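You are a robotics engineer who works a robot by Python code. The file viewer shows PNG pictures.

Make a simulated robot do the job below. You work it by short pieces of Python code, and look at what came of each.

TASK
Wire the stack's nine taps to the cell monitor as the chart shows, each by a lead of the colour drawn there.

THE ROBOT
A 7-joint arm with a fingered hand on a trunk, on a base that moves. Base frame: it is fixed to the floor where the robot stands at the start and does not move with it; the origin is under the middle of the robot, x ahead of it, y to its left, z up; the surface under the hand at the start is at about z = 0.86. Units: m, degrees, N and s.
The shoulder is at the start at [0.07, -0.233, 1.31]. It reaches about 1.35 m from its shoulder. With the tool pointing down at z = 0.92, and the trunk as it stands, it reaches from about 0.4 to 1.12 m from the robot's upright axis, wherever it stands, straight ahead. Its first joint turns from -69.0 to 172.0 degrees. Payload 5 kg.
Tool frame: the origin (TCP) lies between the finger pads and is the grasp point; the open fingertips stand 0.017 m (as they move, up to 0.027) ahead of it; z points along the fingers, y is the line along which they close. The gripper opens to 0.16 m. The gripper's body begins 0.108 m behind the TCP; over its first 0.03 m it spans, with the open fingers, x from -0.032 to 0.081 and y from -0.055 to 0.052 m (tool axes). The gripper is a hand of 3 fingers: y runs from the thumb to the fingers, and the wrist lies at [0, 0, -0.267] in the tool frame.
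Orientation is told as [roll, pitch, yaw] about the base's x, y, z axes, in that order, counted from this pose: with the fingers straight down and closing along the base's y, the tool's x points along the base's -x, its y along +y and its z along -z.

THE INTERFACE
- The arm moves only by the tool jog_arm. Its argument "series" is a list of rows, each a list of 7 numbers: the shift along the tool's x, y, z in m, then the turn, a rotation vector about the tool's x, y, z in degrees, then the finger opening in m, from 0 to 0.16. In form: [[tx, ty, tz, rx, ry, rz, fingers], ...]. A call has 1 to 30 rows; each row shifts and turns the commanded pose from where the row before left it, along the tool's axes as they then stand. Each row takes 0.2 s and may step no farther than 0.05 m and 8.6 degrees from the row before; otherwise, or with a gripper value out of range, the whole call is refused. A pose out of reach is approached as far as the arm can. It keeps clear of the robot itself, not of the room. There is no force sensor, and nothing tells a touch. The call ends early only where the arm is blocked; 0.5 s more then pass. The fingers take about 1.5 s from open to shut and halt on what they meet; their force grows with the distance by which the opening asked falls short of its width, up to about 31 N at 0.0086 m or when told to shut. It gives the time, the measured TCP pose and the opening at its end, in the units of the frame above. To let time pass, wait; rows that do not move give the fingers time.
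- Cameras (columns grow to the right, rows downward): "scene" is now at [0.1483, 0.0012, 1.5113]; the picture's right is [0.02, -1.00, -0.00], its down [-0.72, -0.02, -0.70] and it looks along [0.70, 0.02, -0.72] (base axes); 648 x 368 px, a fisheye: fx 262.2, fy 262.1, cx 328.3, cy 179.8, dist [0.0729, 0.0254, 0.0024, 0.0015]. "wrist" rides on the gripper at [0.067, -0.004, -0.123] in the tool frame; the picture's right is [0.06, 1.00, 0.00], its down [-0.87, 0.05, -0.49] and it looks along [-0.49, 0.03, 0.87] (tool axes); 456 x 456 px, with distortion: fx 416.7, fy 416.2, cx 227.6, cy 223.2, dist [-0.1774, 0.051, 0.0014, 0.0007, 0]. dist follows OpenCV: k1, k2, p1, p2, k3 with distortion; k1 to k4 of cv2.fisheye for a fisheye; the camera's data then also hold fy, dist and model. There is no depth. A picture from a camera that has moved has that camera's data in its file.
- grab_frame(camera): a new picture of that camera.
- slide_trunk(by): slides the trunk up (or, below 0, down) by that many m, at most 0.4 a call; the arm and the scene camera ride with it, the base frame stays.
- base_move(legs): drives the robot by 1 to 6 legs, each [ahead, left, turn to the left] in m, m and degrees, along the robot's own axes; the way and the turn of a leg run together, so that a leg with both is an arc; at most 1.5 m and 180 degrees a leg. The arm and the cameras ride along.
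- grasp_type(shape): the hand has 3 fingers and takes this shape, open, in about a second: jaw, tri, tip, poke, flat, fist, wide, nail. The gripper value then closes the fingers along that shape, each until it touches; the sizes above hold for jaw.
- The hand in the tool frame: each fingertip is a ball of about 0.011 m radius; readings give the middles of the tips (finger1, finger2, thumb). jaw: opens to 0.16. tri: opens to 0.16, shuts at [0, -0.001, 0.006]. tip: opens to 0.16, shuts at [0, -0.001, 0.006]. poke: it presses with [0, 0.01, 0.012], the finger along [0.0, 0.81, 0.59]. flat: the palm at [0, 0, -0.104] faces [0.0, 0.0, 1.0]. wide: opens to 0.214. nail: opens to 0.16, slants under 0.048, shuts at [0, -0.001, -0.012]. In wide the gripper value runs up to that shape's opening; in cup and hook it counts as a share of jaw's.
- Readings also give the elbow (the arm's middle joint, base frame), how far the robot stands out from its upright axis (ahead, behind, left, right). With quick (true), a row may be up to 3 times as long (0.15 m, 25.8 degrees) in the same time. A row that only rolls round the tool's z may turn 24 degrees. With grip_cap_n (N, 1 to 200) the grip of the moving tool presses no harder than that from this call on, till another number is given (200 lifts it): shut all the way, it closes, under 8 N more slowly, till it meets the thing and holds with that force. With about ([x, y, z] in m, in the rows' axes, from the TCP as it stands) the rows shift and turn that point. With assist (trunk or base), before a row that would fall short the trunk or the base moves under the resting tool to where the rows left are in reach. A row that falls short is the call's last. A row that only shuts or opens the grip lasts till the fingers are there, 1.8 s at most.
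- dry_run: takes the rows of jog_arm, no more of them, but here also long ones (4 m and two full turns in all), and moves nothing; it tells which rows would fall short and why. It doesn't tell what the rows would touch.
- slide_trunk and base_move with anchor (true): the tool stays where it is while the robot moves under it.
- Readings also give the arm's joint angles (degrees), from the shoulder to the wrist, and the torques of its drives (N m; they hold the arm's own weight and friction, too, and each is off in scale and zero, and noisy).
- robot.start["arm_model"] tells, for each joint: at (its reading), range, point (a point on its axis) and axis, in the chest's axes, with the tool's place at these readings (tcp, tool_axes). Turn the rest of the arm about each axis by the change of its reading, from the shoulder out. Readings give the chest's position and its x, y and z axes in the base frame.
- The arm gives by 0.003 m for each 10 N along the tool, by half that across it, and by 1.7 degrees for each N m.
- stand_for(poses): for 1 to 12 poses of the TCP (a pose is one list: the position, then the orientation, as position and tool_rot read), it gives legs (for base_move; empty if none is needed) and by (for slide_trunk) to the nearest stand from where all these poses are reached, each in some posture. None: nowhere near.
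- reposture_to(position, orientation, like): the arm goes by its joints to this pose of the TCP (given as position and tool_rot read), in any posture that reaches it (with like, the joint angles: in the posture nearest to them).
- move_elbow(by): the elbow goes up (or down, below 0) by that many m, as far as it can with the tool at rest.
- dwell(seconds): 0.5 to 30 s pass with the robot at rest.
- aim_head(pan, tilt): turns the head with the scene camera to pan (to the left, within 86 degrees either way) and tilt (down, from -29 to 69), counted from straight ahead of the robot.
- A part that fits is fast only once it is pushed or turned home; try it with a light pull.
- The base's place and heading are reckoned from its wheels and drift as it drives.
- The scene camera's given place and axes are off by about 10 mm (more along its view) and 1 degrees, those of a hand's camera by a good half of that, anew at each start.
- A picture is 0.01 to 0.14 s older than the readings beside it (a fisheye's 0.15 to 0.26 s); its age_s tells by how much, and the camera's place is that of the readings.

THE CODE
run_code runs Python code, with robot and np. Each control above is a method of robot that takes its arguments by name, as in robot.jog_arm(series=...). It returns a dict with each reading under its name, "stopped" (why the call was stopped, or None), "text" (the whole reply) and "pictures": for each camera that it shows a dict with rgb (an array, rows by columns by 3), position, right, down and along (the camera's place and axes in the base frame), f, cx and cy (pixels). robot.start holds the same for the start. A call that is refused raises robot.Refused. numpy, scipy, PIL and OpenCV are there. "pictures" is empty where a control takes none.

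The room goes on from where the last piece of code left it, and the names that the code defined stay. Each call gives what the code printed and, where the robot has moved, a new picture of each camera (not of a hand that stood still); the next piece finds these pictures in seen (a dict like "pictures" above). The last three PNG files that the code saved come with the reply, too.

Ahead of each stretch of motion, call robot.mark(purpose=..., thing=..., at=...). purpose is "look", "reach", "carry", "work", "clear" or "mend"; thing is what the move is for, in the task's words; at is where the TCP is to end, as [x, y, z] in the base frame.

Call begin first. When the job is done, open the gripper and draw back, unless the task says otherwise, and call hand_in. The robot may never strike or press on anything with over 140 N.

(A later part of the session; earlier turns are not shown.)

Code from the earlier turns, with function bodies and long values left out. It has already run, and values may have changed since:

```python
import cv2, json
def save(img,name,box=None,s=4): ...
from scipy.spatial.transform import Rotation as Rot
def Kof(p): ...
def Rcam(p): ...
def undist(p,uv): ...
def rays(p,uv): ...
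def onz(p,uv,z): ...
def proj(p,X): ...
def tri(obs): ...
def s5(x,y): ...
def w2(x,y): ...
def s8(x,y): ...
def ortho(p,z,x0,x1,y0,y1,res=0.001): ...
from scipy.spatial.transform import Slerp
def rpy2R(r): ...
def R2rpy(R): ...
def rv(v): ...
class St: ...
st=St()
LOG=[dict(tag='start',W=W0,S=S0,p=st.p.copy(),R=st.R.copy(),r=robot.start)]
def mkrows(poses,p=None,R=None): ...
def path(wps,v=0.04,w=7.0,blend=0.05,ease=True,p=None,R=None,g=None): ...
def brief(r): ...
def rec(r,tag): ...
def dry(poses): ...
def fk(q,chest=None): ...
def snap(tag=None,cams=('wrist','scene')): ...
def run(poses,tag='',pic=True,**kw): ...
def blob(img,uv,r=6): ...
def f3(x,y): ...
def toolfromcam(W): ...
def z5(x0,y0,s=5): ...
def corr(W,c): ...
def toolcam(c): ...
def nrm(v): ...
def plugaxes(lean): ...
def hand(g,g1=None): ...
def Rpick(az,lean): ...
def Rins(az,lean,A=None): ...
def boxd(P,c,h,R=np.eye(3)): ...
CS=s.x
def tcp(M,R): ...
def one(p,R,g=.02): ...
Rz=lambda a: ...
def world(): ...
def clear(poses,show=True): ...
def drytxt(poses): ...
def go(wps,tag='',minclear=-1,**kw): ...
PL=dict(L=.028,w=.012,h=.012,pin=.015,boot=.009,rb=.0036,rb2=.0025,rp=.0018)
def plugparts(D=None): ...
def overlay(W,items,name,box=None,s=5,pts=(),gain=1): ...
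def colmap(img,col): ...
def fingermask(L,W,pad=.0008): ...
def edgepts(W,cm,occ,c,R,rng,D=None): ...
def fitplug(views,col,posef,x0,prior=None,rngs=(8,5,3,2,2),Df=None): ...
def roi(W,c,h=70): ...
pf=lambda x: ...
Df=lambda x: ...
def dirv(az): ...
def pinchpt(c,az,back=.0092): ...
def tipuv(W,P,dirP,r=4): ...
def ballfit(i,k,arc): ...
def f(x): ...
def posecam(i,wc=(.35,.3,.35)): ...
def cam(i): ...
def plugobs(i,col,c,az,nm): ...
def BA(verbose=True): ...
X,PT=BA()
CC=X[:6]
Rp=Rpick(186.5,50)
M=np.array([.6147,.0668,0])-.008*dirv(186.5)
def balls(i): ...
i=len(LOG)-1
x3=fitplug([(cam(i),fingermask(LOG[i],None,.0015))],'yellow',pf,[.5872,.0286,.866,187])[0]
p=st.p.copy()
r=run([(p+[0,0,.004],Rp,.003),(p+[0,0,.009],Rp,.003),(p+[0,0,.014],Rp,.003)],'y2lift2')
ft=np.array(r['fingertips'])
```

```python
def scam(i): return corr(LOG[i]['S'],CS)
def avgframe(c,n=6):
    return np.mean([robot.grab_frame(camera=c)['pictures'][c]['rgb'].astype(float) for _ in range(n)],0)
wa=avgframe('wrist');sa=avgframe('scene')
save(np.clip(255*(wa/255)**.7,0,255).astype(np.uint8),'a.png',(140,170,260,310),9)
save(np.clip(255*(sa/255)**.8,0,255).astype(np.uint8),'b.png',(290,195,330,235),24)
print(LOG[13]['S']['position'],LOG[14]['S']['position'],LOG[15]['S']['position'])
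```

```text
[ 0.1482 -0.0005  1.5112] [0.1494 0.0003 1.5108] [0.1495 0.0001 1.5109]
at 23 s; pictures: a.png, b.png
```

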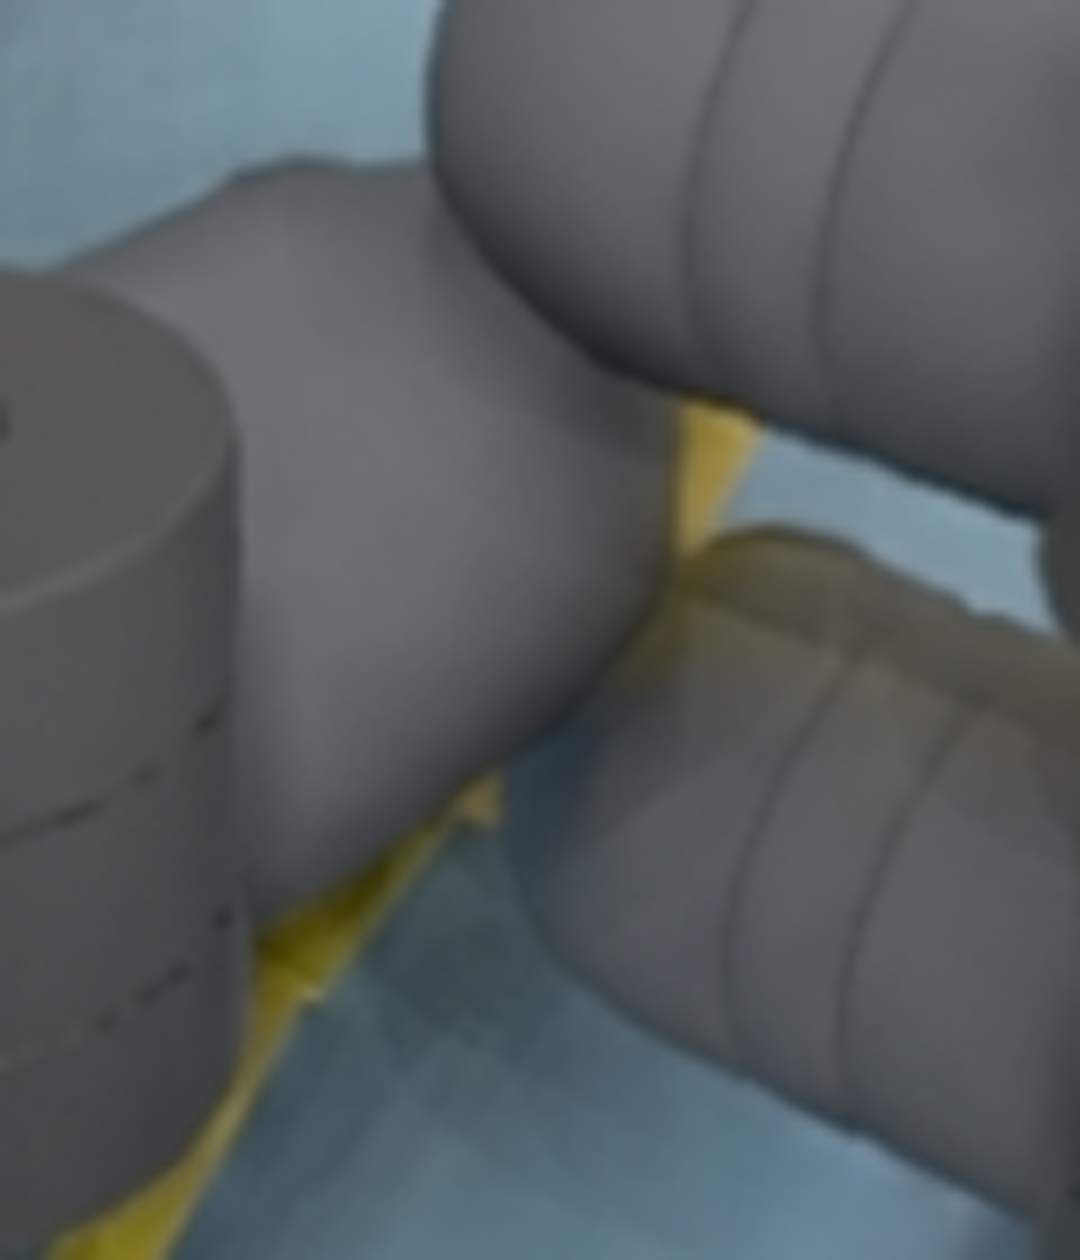

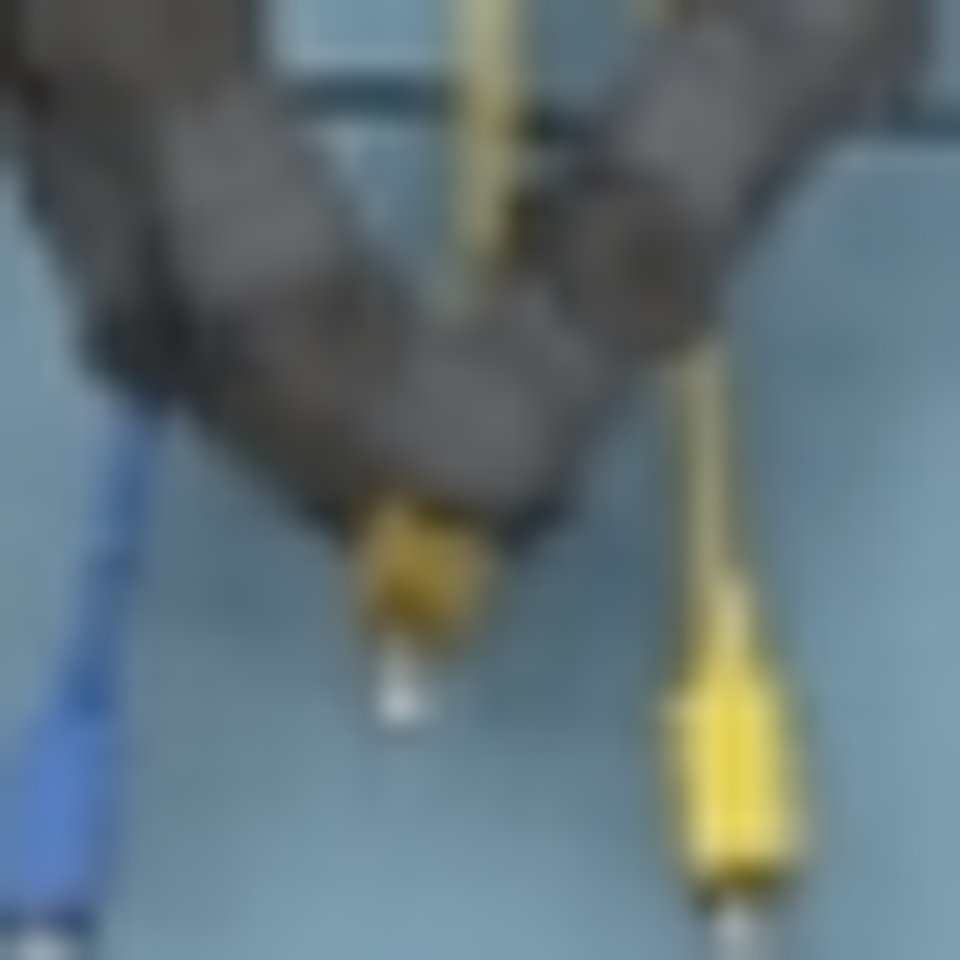

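```python
robot.mark(purpose="mend",thing="the yellow lead's near plug, held askew",at=[0.622,0.066,0.885])
p=st.p.copy()
r=run([(p-[0,0,.005],Rp,.003),(p-[0,0,.008],Rp,.003),(p-[0,0,.008],Rp,.019),(p-[0,0,.008],Rp,.019),(p-[0,0,.002],Rp,.019)],'y2rel')
i=len(LOG)-1;print(r['fingertips'])
vs=[(cam(i),fingermask(LOG[i],None,.0015))]
x2=fitplug(vs,'yellow',pf,[.614,.067,.866,184]);print('y2',x2)
overlay(cam(i),[pf(x2[0])],'a.png',roi(cam(i),x2[0][:3],90),6)
for k in(7,11,12,13):
    vs=[(cam(k),fingermask(LOG[k],None,.0015))]
    print(k,fitplug(vs,'yellow',lambda y:(np.array([y[0],y[1],.862+y[5]/2]),Rz(y[2])),[.5885,.0285,187,.026,.012,.012],Df=lambda y:dict(PL,L=y[3],w=y[4],h=y[5])))
    print(k,fitplug(vs,'yellow',lambda y:(np.array([y[0],y[1],.862+y[5]/2]),Rz(y[2])),[.615,.067 if k>7 else .0725,186,.026,.012,.012],Df=lambda y:dict(PL,L=y[3],w=y[4],h=y[5])))
```

```text
t 25.3 pos [0.6224, 0.0659, 0.8909] rot [30.8, 41.6, 44.1] open 0.0196 stop None q [101.6, -1.7, -132.9, 77.6, -70.1, 68.0, 34.3]
  idx 16 err mm [-0.3335  1.8705 -0.6264] deg [ 0.1408 -0.0397  0.0943]
[[0.0149, 0.0198, 0.0056], [-0.0148, 0.0211, 0.0074], [0.0002, -0.0229, 0.0046]]
numpy/_core/fromnumeric.py:3860: RuntimeWarning: Mean of empty slice.
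  return _methods._mean(a, axis=axis, dtype=dtype,
numpy/_core/_methods.py:144: RuntimeWarning: invalid value encountered in scalar divide
  ret = ret.dtype.type(ret / rcount)
y2 (array([  0.5961,   0.0484,   0.8817, 361.7787]), [0], nan)
7 (array([  0.5899,   0.0296, 187.0499,   0.0229,   0.0114,   0.0152]), [86], 0.2755090625976307)
7 (array([  0.6151,   0.073 , 184.4377,   0.0264,   0.0111,   0.0117]), [84], 0.25082202877367105)
11 (array([  0.5896,   0.0289, 187.3078,   0.0236,   0.0114,   0.0149]), [91], 0.27285637259691486)
11 (array([  0.6154,   0.0669, 186.7111,   0.0264,   0.0113,   0.0117]), [95], 0.2717332003246233)
12 (array([  0.5906,   0.029 , 187.2935,   0.0237,   0.0114,   0.0145]), [91], 0.2796840552359308)
12 (array([  0.6164,   0.067 , 186.7578,   0.0263,   0.0112,   0.0116]), [94], 0.2900302981366989)
13 (array([  0.5887,   0.029 , 187.107 ,   0.0242,   0.0116,   0.0136]), [90], 0.2576753856453554)
13 (array([  0.6156,   0.0672, 186.7805,   0.0265,   0.0112,   0.012 ]), [91], 0.30744481949501595)
at 25 s; pictures: scene, wrist, a.png
```

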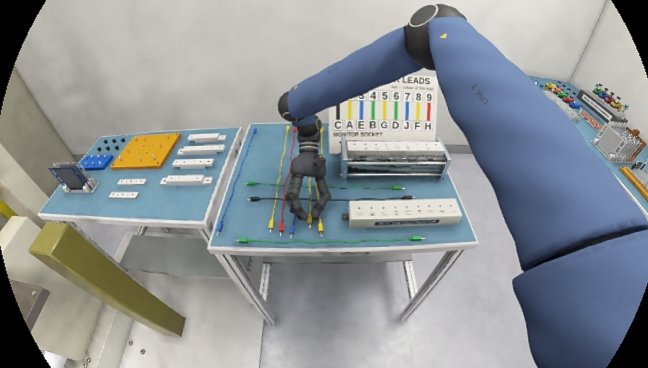

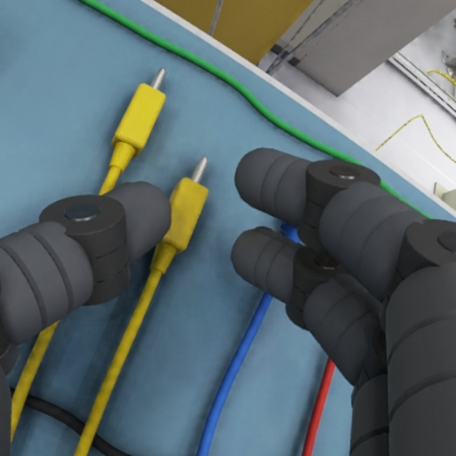

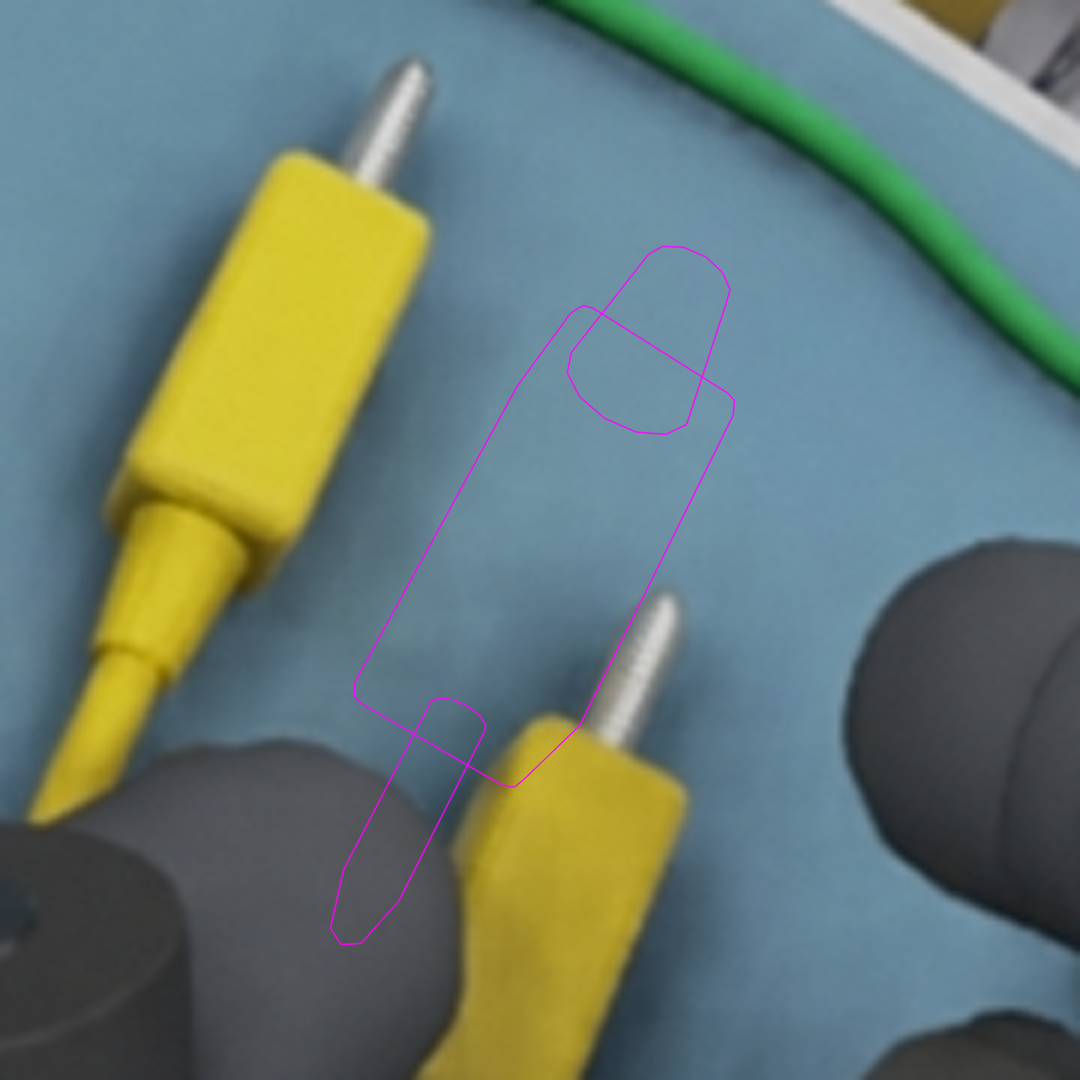

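```python
PL.update(L=.0263,w=.0112,h=.0112,pin=.016,rb=.0042,rb2=.0029)
ZT=.862;ZP=ZT+.0056
def coarse(W,occ,col,c,az,rxy=.008,raz=16,z=None):
    cm=cv2.GaussianBlur(colmap(W['rgb'],col),(0,0),1);z=ZP if z is None else z
    gx,gy=np.meshgrid(np.linspace(-.012,.012,7),[-.004,0,.004]);ins=np.c_[gx.ravel(),gy.ravel(),np.full(gx.size,.0056)]
    ins=np.r_[ins,[[-.018,0,0],[-.021,0,0]]]
    out=np.array([[x,y,0] for x in np.linspace(-.012,.012,6) for y in(-.0095,.0095)]+[[.0185,y,.004] for y in(-.004,-.002,.002,.004)]+[[-.021,y,0] for y in(-.006,.006)])
    best=(-9,)
    xs=np.arange(-rxy,rxy+1e-9,.0015);GX,GY=[a.ravel() for a in np.meshgrid(xs,xs)];Cc=np.c_[c[0]+GX,c[1]+GY,np.full(GX.size,z)]
    for a in np.arange(az-raz,az+raz+.1,4):
        sc=0
        for pts,sg in((ins,1),(out,-1)):
            P=(Cc[:,None]+(pts@Rz(a).T)[None]).reshape(-1,3);uv=np.clip(np.round(proj(W,P)).astype(int),0,455)
            v=cm[uv[:,1],uv[:,0]]-.5
            if occ is not None: v=np.where(occ[uv[:,1],uv[:,0]],0,v)
            sc=sc+sg*v.reshape(len(Cc),-1).mean(1)
        j=np.argmax(sc)
        if sc[j]>best[0]: best=(sc[j],Cc[j,0],Cc[j,1],a)
    return best
def locate(i,col,c,az,name='a.png',z=None,**kw):
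    W=cam(i);occ=fingermask(LOG[i],None,.0015);z=ZP if z is None else z
    b=coarse(W,occ,col,c,az,z=z,**kw);p2=lambda y:(np.array([y[0],y[1],z]),Rz(y[2]))
    x,n,e=fitplug([(W,occ)],col,p2,b[1:],rngs=(4,3,2,2))
    x4,_,e4=fitplug([(W,occ)],col,pf,[x[0],x[1],z,x[2]],rngs=(2,2))
    print('plug',x,'n',n,'rms',round(e,2),'score',round(b[0],2),'free z',x4)
    if name: overlay(W,[p2(x)],name,roi(W,p2(x)[0],80),5)
    return x
x=locate(16,'yellow',[.614,.065],182)
az=x[2];Rp=Rpick(az,50);M=np.array([x[0],x[1],.8740])-.0075*dirv(az)
r=run(path([(tcp(M+[0,0,.001],Rp),Rp,.016)],v=.008,ease=False),'y2down3');print(r['fingertips'],balls(len(LOG)-1))
x=locate(len(LOG)-1,'yellow',x[:2],az,'b.png')
```

```text
plug [  0.6135   0.0609 184.2895] n [75] rms 0.28 score 0.82 free z [  0.6142   0.0606   0.8689 184.1789]
t 26.2 pos [0.6206, 0.058, 0.884] rot [30.7, 41.5, 41.7] open 0.0161 stop None q [100.3, 1.0, -130.8, 78.8, -69.7, 65.7, 37.1]
  idx 17 err mm [-0.3309  0.233   0.6736] deg [ 0.1498 -0.1697 -0.0286]
[[0.0149, 0.0179, 0.0064], [-0.0147, 0.0197, 0.0056], [-0.0005, -0.0194, 0.004]] [[0.6021 0.0661 0.8965]
 [0.6186 0.0823 0.878 ]
 [0.6244 0.0414 0.8735]]
plug [  0.6145   0.0606 184.4753] n [86] rms 0.53 score 0.91 free z [  0.6156   0.06     0.8698 184.1722]
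at 26 s; pictures: scene, wrist, a.png, b.png
```

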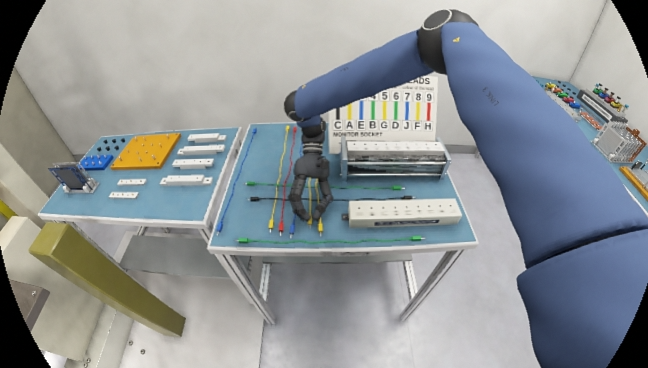

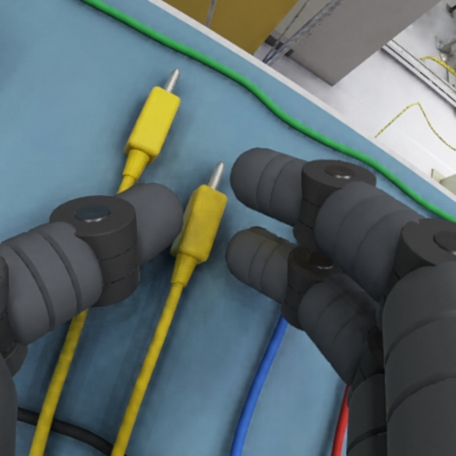

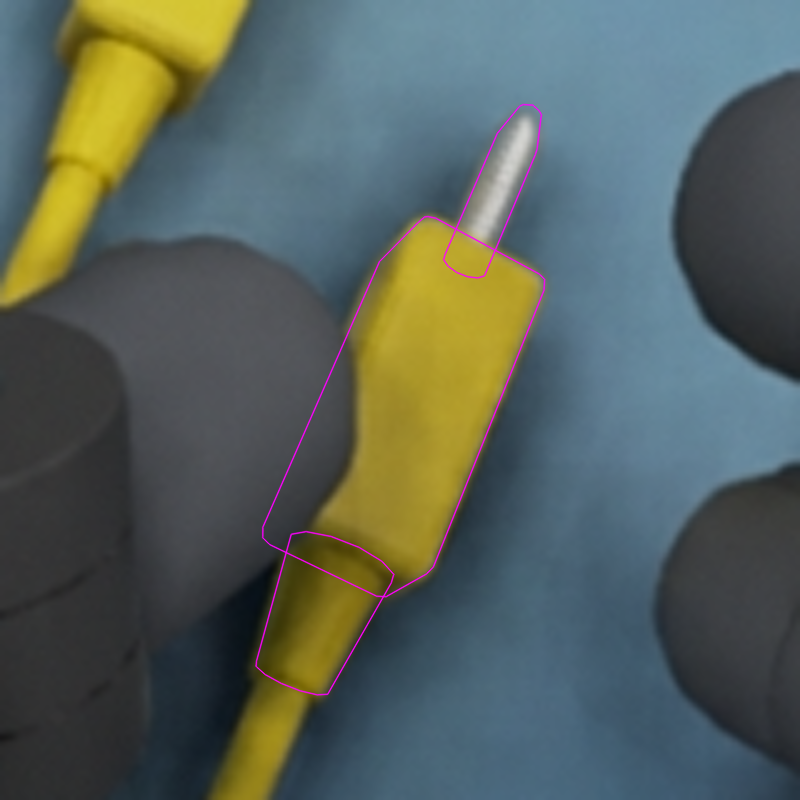

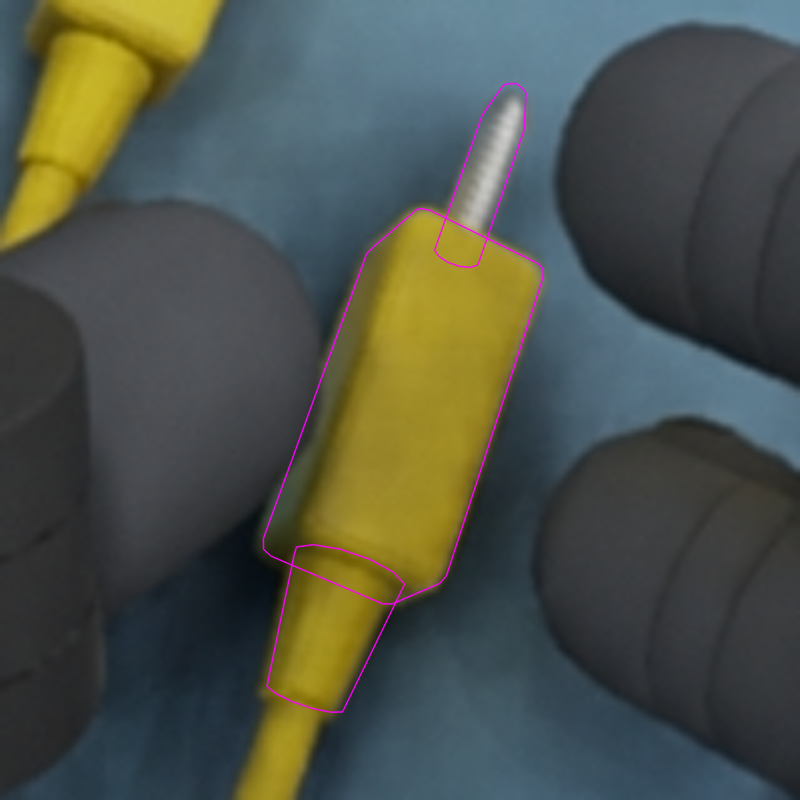

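```python
p=st.p+[0.0005,-0.0005,-.0018]
r=run([(p,Rp,.012),(p,Rp,0.0)],'y2close3',grip_cap_n=6)
i=len(LOG)-1;ft=np.array(r['fingertips']);print(ft,np.linalg.norm(ft[1]-ft[2]),balls(i))
def zoom(ids,name='b.png',box=(150,130,280,310),s=4,gam=.75):
    x0,y0,x1,y1=box
    save((255*(np.concatenate([LOG[k]['W']['rgb'][y0:y1,x0:x1] for k in ids],1)/255.)**gam).astype(np.uint8),name,None,s)
zoom([i-1,i],s=5)
```

```text
t 27.1 pos [0.6203, 0.0579, 0.8833] rot [30.7, 41.5, 41.7] open 0.0119 stop None q [100.2, 1.0, -130.8, 78.7, -69.7, 65.5, 37.1]
  idx 18 err mm [-1.1309  0.633   1.7736] deg [ 0.1498 -0.1697 -0.0286]
[[ 0.0148  0.0142  0.0051]
 [-0.0147  0.0143  0.0049]
 [ 0.0003 -0.0143  0.0029]] 0.03235676127179604 [[0.604  0.0629 0.8936]
 [0.6206 0.0776 0.8741]
 [0.6228 0.0453 0.8745]]
at 27 s; pictures: scene, wrist, b.png
```

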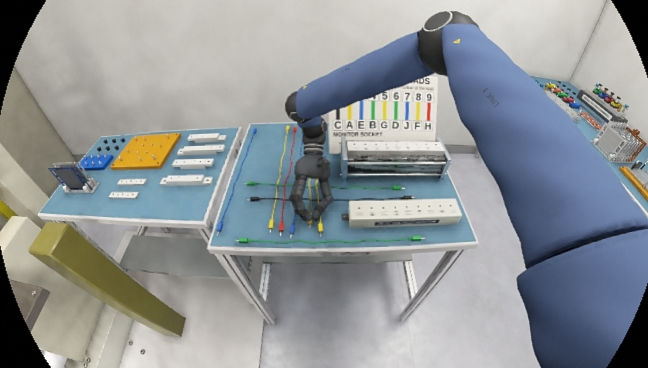

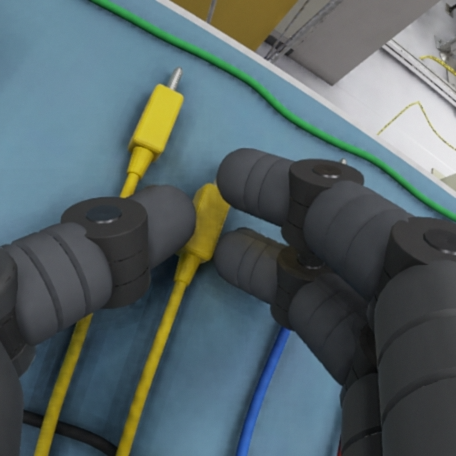

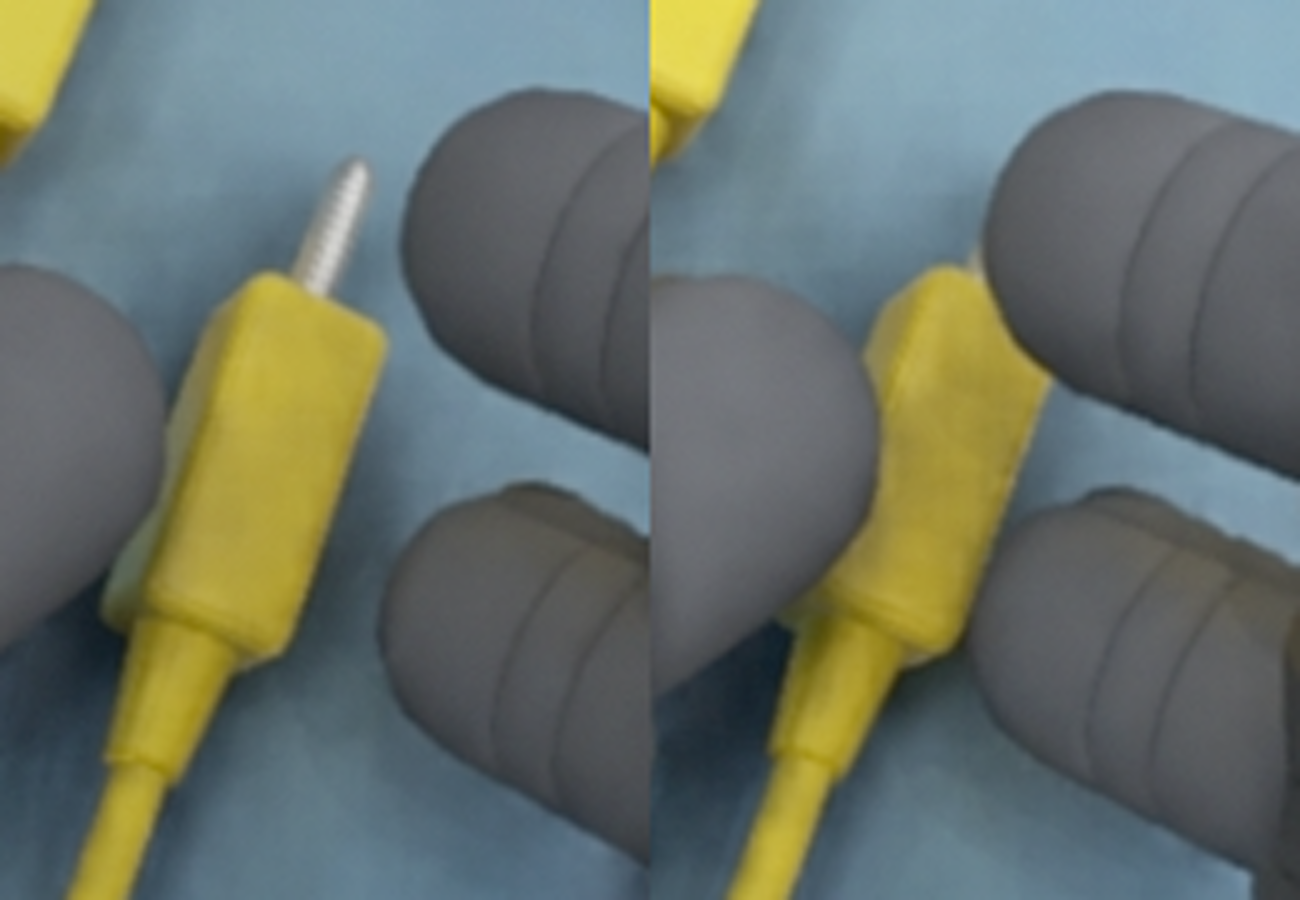

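```python
robot.mark(purpose="carry",thing="the yellow lead's near plug",at=list(PT['5']+[0,0,.03]))
p=st.p.copy()
r=run([(p+[0,0,z],Rp,0.) for z in(.004,.010,.018,.026)],'y2lift3')
i=len(LOG)-1;ft=np.array(r['fingertips']);print(ft,np.linalg.norm(ft[1]-ft[2]),balls(i))
zoom([i-1,i],s=5)
```

```text
t 28.4 pos [0.6205, 0.0584, 0.9072] rot [30.8, 41.5, 41.6] open 0.0001 stop None q [102.0, 1.7, -130.0, 80.1, -70.7, 66.4, 37.1]
  idx 19 err mm [-0.9309  1.133  -0.3264] deg [ 0.2055 -0.1202 -0.1951]
[[ 0.0152  0.008   0.0061]
 [-0.0153  0.0082  0.0055]
 [-0.0002 -0.0095  0.0048]] 0.023276382880507873 [[0.6052 0.0569 0.9169]
 [0.6226 0.0722 0.8971]
 [0.6204 0.0493 0.9008]]
at 28 s; pictures: scene, wrist, b.png
```

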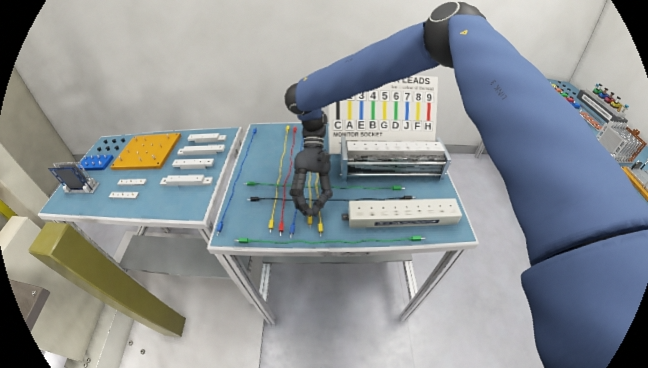

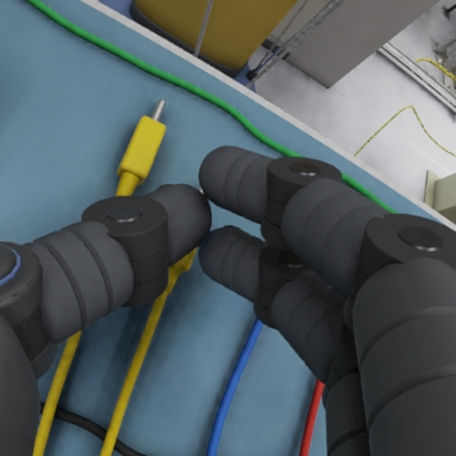

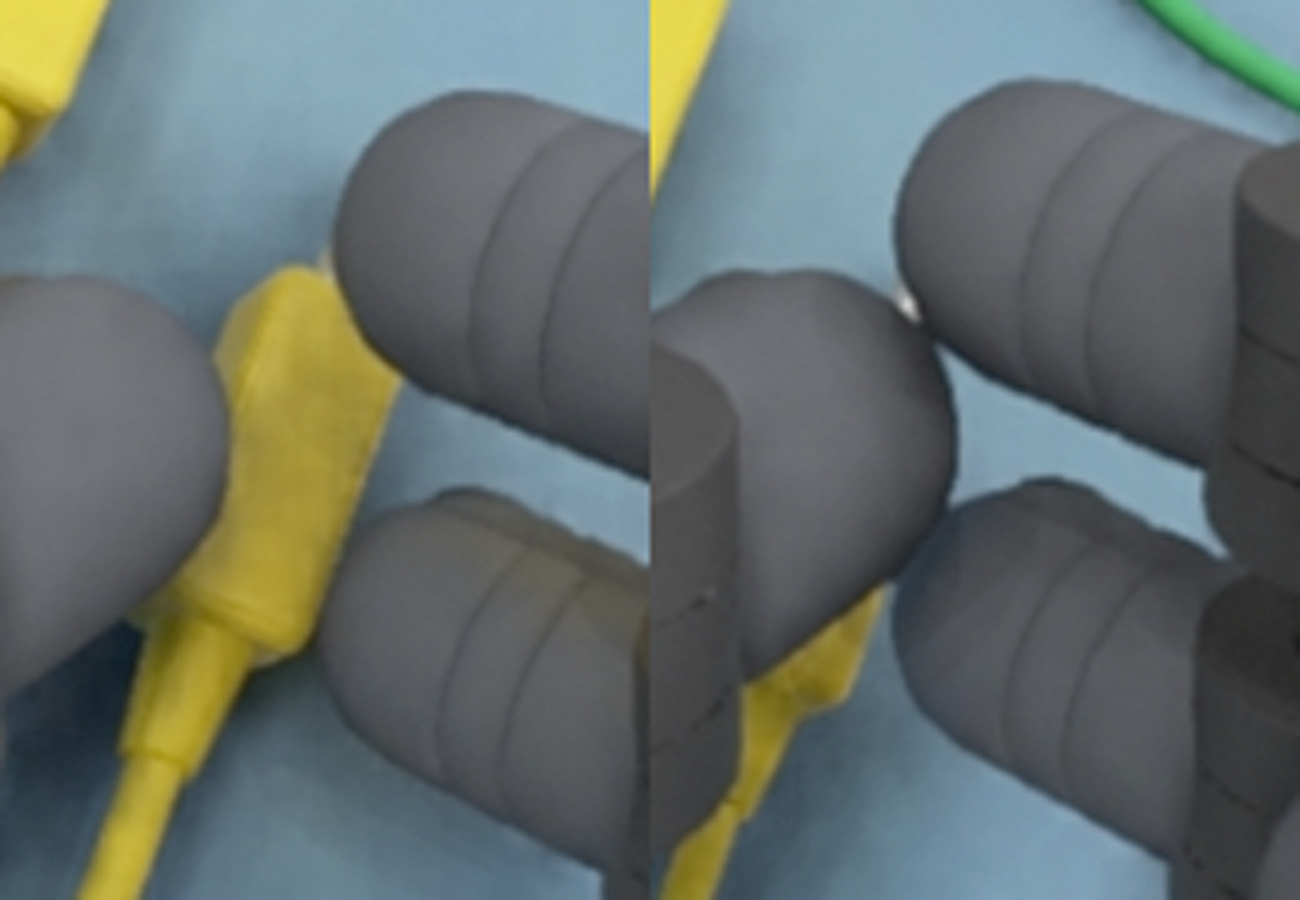

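```python
robot.mark(purpose="mend",thing="the yellow lead's near plug, not held by the light pinch",at=[0.621,0.057,0.882])
p=st.p.copy()
r=run([(p-[0,0,.006],Rp,.016),(p-[0,0,.012],Rp,.016),(p-[0,0,.016],Rp,.016)],'y2low4')
x=locate(len(LOG)-1,'yellow',[.6145,.0606],184,'a.png')
az=x[2];Rp=Rpick(az,50);M=np.array([x[0],x[1],.8745])-.0065*dirv(az)
r=run(path([(tcp(M,Rp),Rp,.016)],v=.008,ease=False),'y2down4');print(r['fingertips'],balls(len(LOG)-1))
p=st.p+[0,0,-.001]
r=run([(p,Rp,0.0),(p,Rp,0.0),(p,Rp,0.0)],'y2close4',grip_cap_n=12)
i=len(LOG)-1;ft=np.array(r['fingertips']);print(ft,np.linalg.norm(ft[1]-ft[2]),balls(i))
zoom([i-1,i],s=5)
```

```text
t 29.3 pos [0.6213, 0.0571, 0.8913] rot [30.8, 41.6, 41.7] open 0.0166 stop None q [100.8, 1.3, -130.5, 79.1, -70.3, 65.9, 36.8]
  idx 20 err mm [-0.1309 -0.167  -0.2264] deg [ 0.1391 -0.0454 -0.0951]
plug [  0.6141   0.0609 183.6593] n [85] rms 0.47 score 0.89 free z [  0.6154   0.0602   0.8704 183.5001]
t 30.2 pos [0.6206, 0.0561, 0.884] rot [30.7, 41.7, 41.1] open 0.0171 stop None q [100.0, 1.4, -130.3, 78.7, -70.2, 65.5, 37.3]
  idx 21 err mm [ 0.1404 -1.5731  1.1736] deg [ 0.0165 -0.0206  0.0015]
[[0.0146, 0.019, 0.006], [-0.0153, 0.0183, 0.006], [-0.0003, -0.0194, 0.0037]] [[0.6023 0.0666 0.8966]
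 [0.6193 0.0807 0.8764]
 [0.6243 0.0404 0.8735]]
t 31.3 pos [0.6189, 0.0576, 0.8824] rot [31.0, 41.6, 41.2] open 0.0029 stop None q [99.9, 1.5, -130.2, 78.8, -70.1, 65.3, 37.4]
  idx 22 err mm [-1.5596 -0.0731  0.5736] deg [ 0.2511  0.0516 -0.0979]
[[ 0.0153  0.0052  0.0075]
 [-0.015   0.0147  0.0059]
 [-0.0001 -0.0149  0.0046]] 0.03316413725698288 [[0.604  0.0546 0.8899]
 [0.6194 0.0778 0.8745]
 [0.6211 0.0447 0.8739]]
at 31 s; pictures: scene, wrist, a.png, b.png
```

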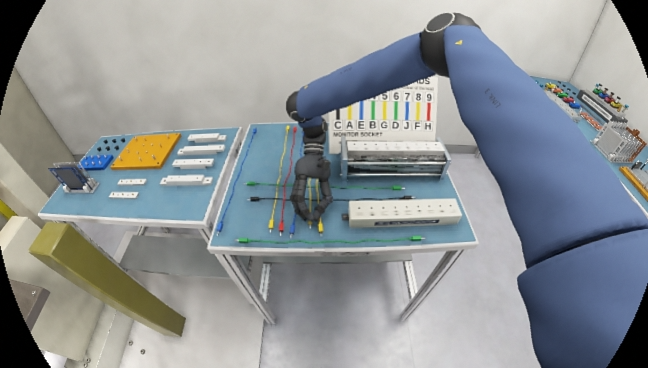

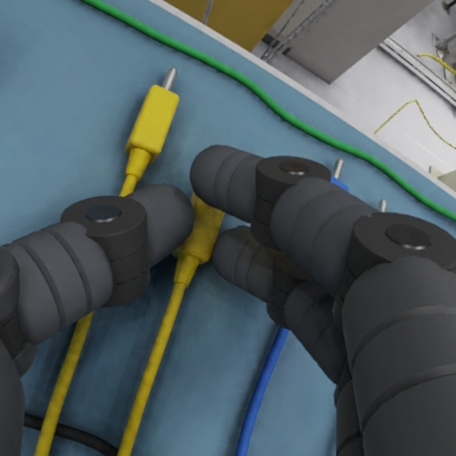

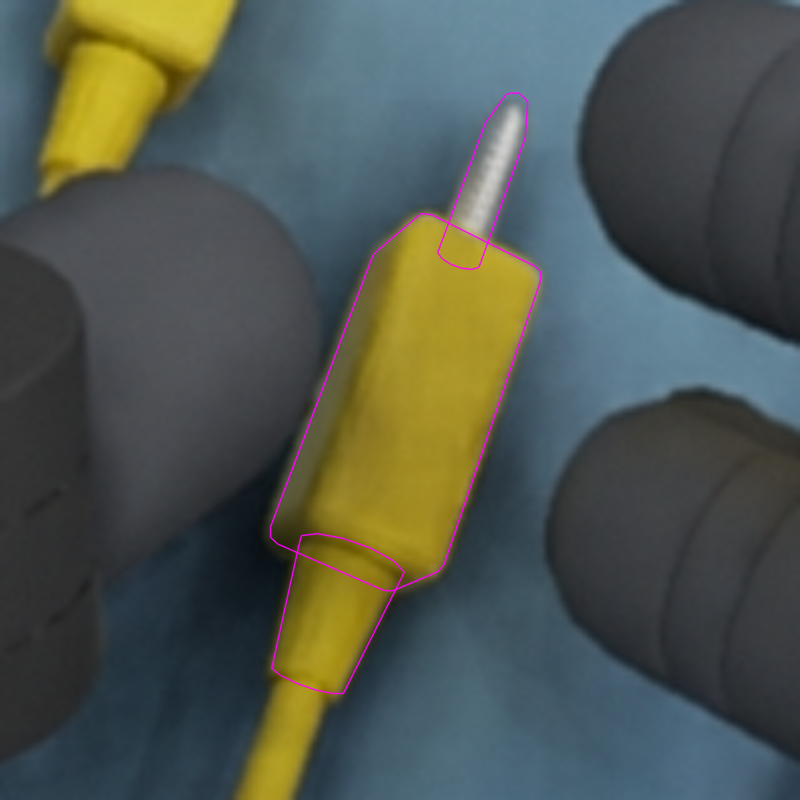

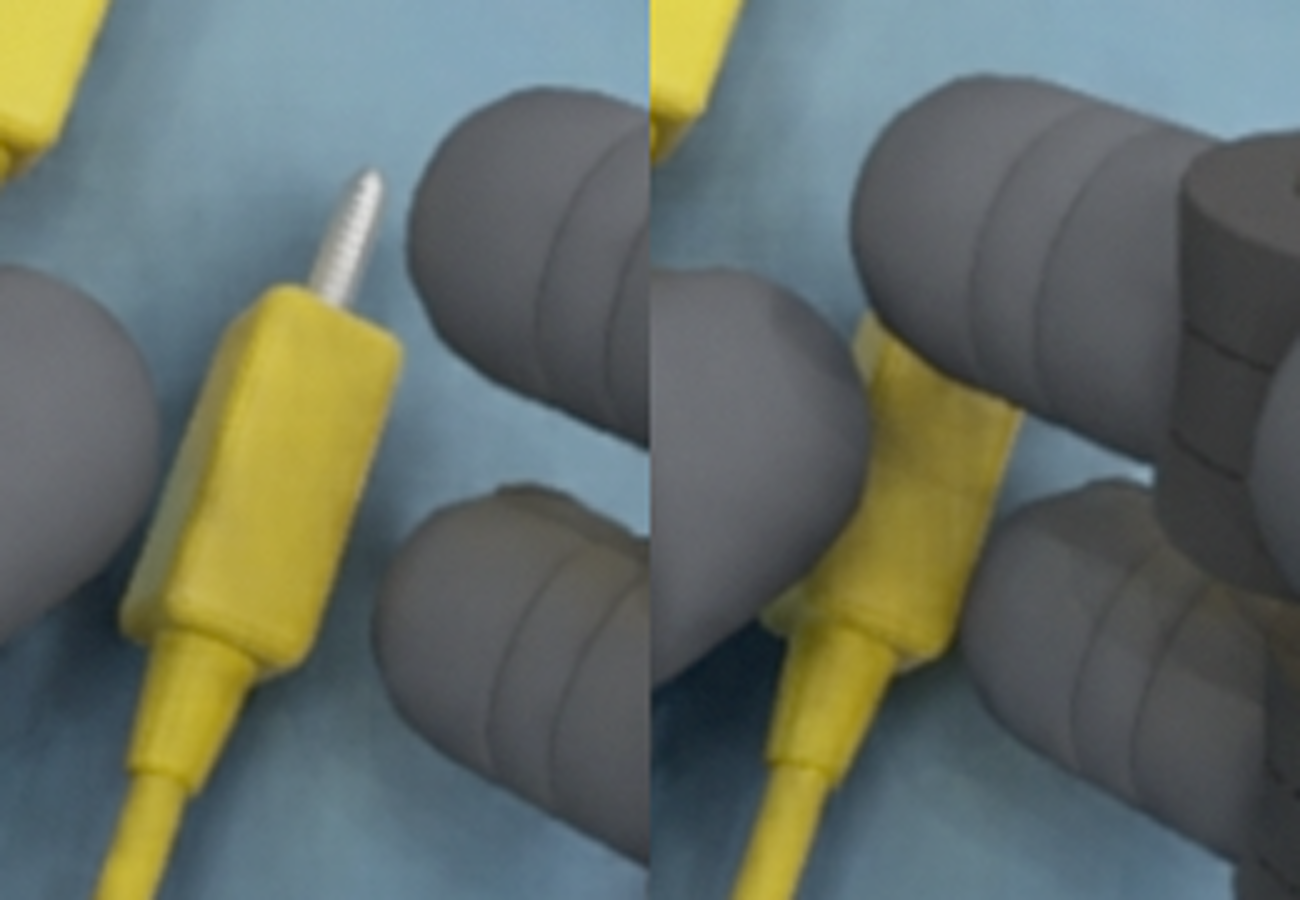

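```python
robot.mark(purpose="carry",thing="the yellow lead's near plug",at=list(PT['5']+[0,0,.03]))
p=st.p.copy()
r=run([(p+[0,0,z],Rp,0.) for z in(.002,.006,.012)],'y2lift4')
i=len(LOG)-1;ft=np.array(r['fingertips']);print(ft,np.linalg.norm(ft[1]-ft[2]),balls(i))
zoom([i-1,i],s=5)
```

```text
t 32.3 pos [0.6203, 0.0568, 0.8949] rot [30.9, 41.5, 41.1] open 0.0029 stop None q [100.7, 1.9, -129.7, 79.4, -70.5, 65.5, 37.4]
  idx 23 err mm [-0.1596 -0.8731  1.0736] deg [ 0.2607 -0.073  -0.1313]
[[ 0.0147  0.0032  0.0043]
 [-0.0143  0.0133  0.0058]
 [ 0.0002 -0.0131  0.0029]] 0.03025921347292424 [[0.6083 0.0528 0.902 ]
 [0.6204 0.0759 0.8857]
 [0.6226 0.0457 0.887 ]]
at 32 s; pictures: scene, wrist, b.png
```

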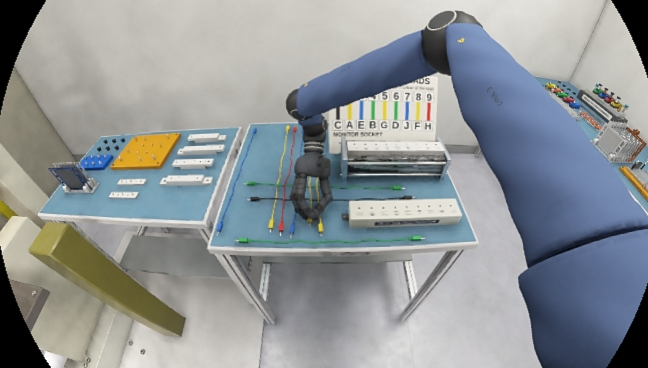

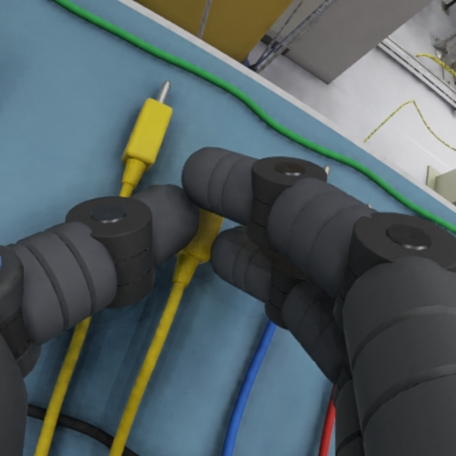

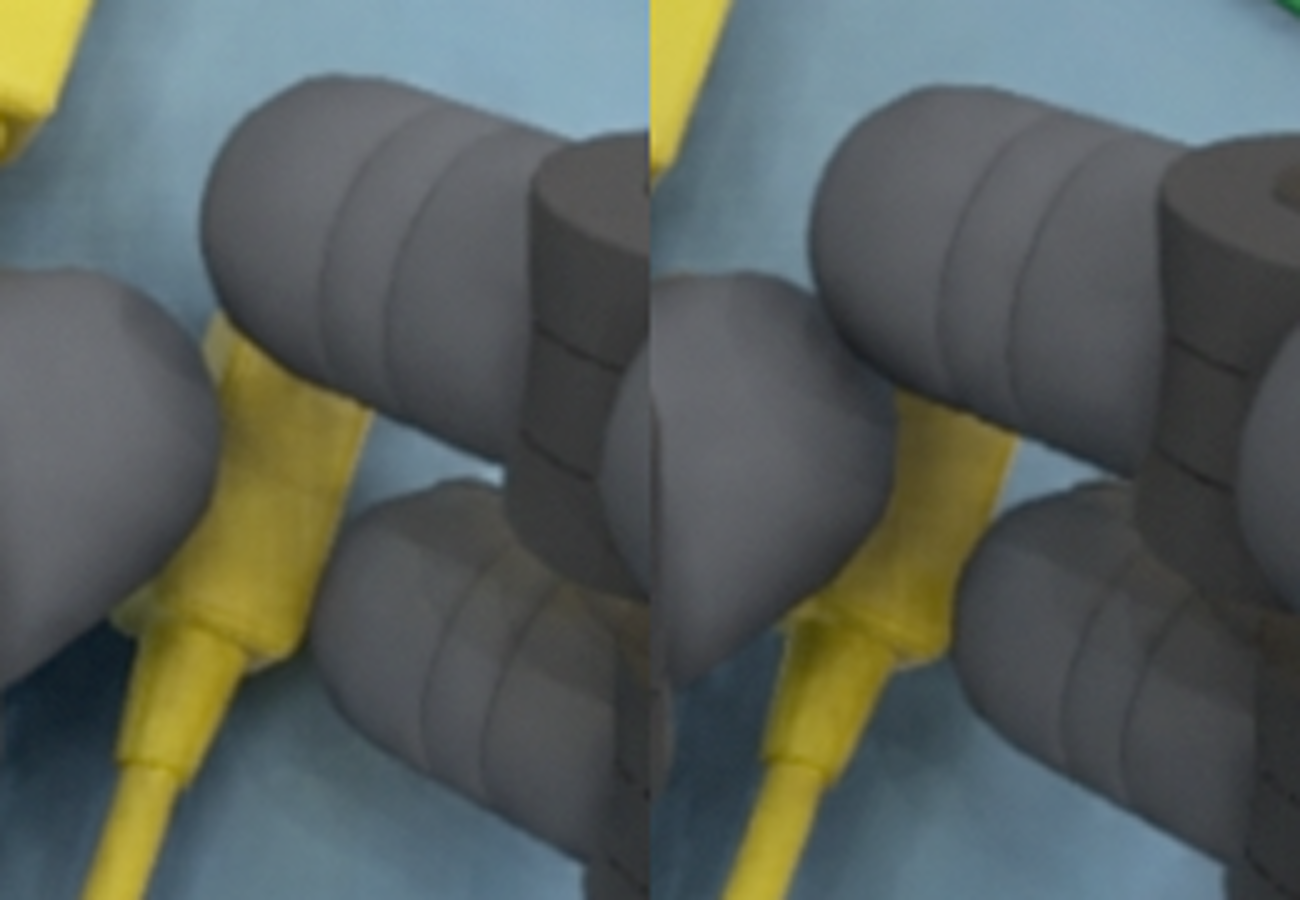

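```python
def incam(i,c,R):
    W=cam(i);Rc=Rcam(W);T=toolcam(CC);Rt=Rcam(T)
    return T['position']+Rt@Rc.T@(c-W['position']),Rt@Rc.T@R
def tcamimg(i):
    T=toolcam(CC);T['rgb']=LOG[i]['W']['rgb'];return T
x21=locate(21,'yellow',[.6141,.0609],184,None,z=.8685)
x22=locate(22,'yellow',x21[:2],184,'a.png',z=.8685,rxy=.003,raz=4)
HC,HR=incam(22,np.array([x22[0],x22[1],.8685]),Rz(x22[2]));print(HC,HR,plugaxes(50))
ft=np.array(LOG[23]['r']['fingertips']);print('tips in plug frame',(ft-HC)@HR*1e3)
overlay(tcamimg(23),[(HC,HR)],'b.png',(150,130,280,310),5,gain=1.3)
def tipof(HC,HR): return HC+HR[:,0]*(PL['L']/2+PL['pin'])
def inspose(n,h,az=237,HC_=None,HR_=None,P=None):
    R=Rins(az,None,HR if HR_ is None else HR_);P=PT[n] if P is None else P
    return P+[0,0,h]-R@tipof(HC if HC_ is None else HC_,HR if HR_ is None else HR_),R
pI,RI=inspose('5',.045)
def mid(Ra,Rb,t): return Slerp([0,1],Rot.from_matrix([Ra,Rb]))(t).as_matrix()
wps=[(st.p+[-.015,0,.04],Rp,0),((.44,.06,1.08),mid(Rp,RI,.5),0),((.68,-.13,1.10),RI,0),(pI,RI,0)]
ps=path(wps,v=.03,w=6);clear(ps);print(drytxt(ps))
```

```text
plug [  0.6152   0.061  183.7204] n [95] rms 0.37 score 0.91 free z [  0.6157   0.0608   0.8695 183.639 ]
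plug [  0.6146   0.0601 184.0495] n [34] rms 0.29 score 0.44 free z [  0.6145   0.0603   0.8678 183.9726]
[-0.0076 -0.0015  0.0132] [[ 0.5955  0.451   0.6649]
 [ 0.2461 -0.8902  0.3834]
 [ 0.7648 -0.0647 -0.6411]] [[ 0.5926  0.4537  0.6656]
 [ 0.2529 -0.8893  0.3811]
 [ 0.7648 -0.0575 -0.6417]]
tips in plug frame [[  7.6457   6.4518  22.3335]
 [ -5.9899 -15.7148   5.9637]
 [ -6.0706  14.513    7.3409]]
rows 29 clear: {'table': (np.float64(25.4), 0, 3)}
every row is in reach
at 32 s; pictures: scene, wrist, a.png, b.png
```

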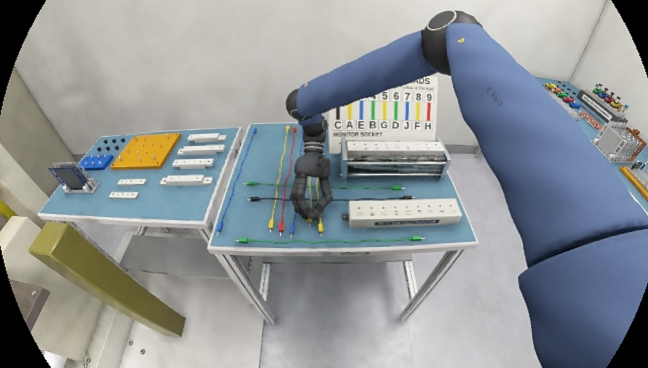

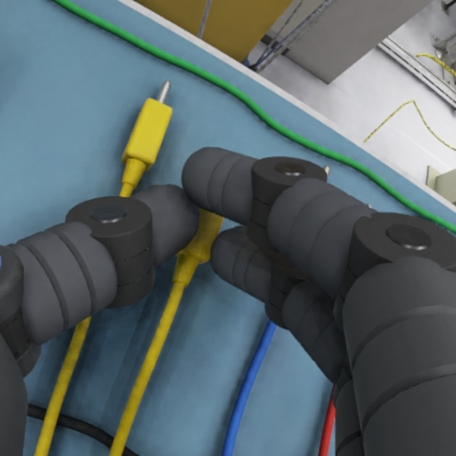

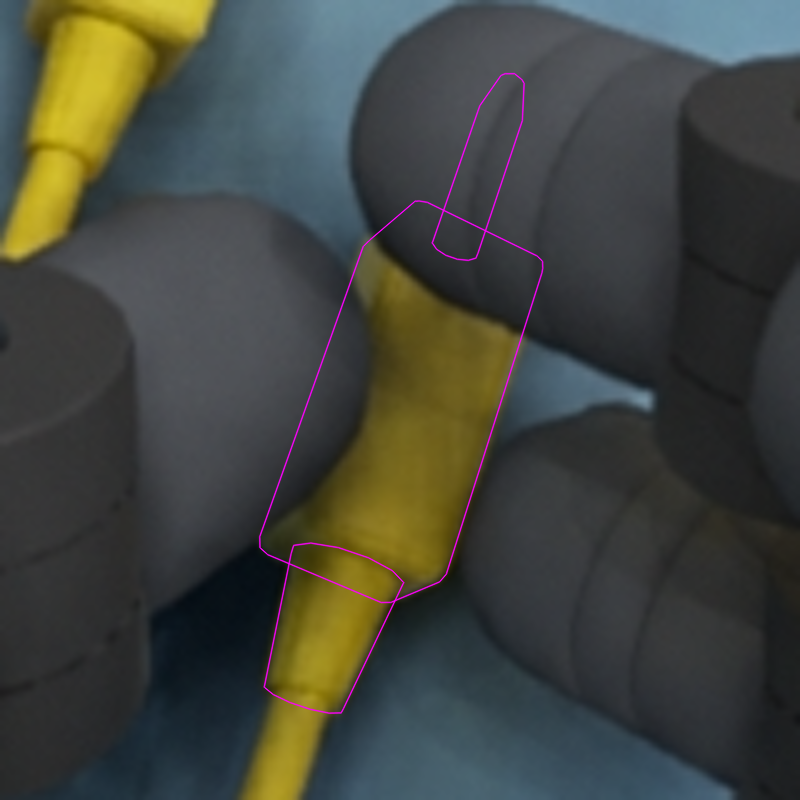

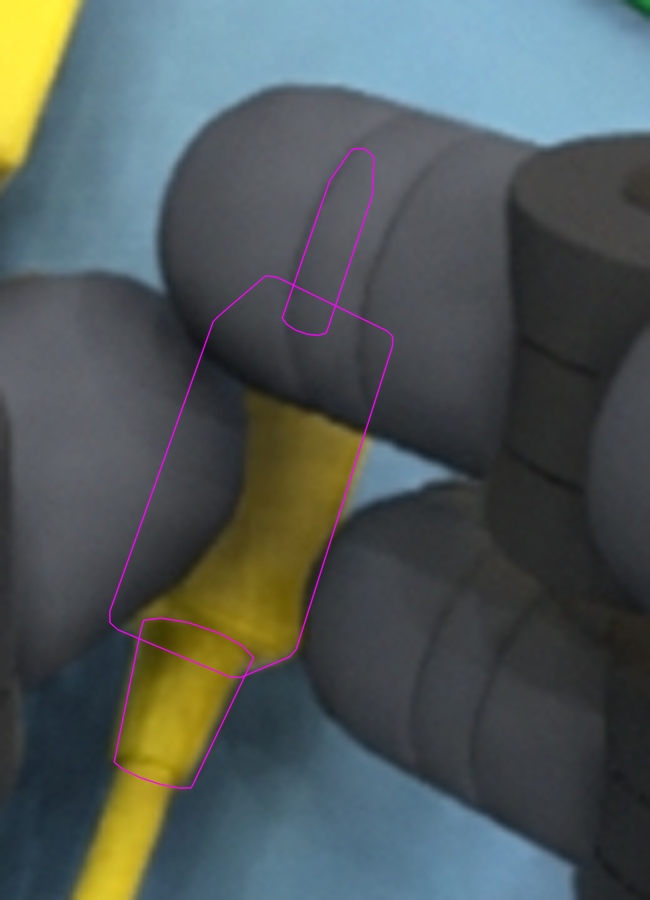

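```python
r=run(path([((.585,.057,.99),mid(Rp,RI,.2),0)],v=.02,w=5),'y2up')
i=len(LOG)-1;ft=np.array(r['fingertips']);print(ft,np.linalg.norm(ft[1]-ft[2]))
zoom([i-1,i],s=5)
```

```text
t 34.6 pos [0.5845, 0.0581, 0.99] rot [25.8, 23.5, 46.6] open 0.0029 stop None q [109.4, 12.7, -117.7, 100.5, -63.6, 48.5, 45.6]
  idx 24 err mm [-0.5  1.1  0. ] deg [ 0.2273 -0.0447 -0.1512]
[[ 0.0147  0.0032  0.0043]
 [-0.0143  0.0133  0.0058]
 [ 0.0002 -0.0131  0.0029]] 0.03025921347292424
at 35 s; pictures: scene, wrist, b.png
```

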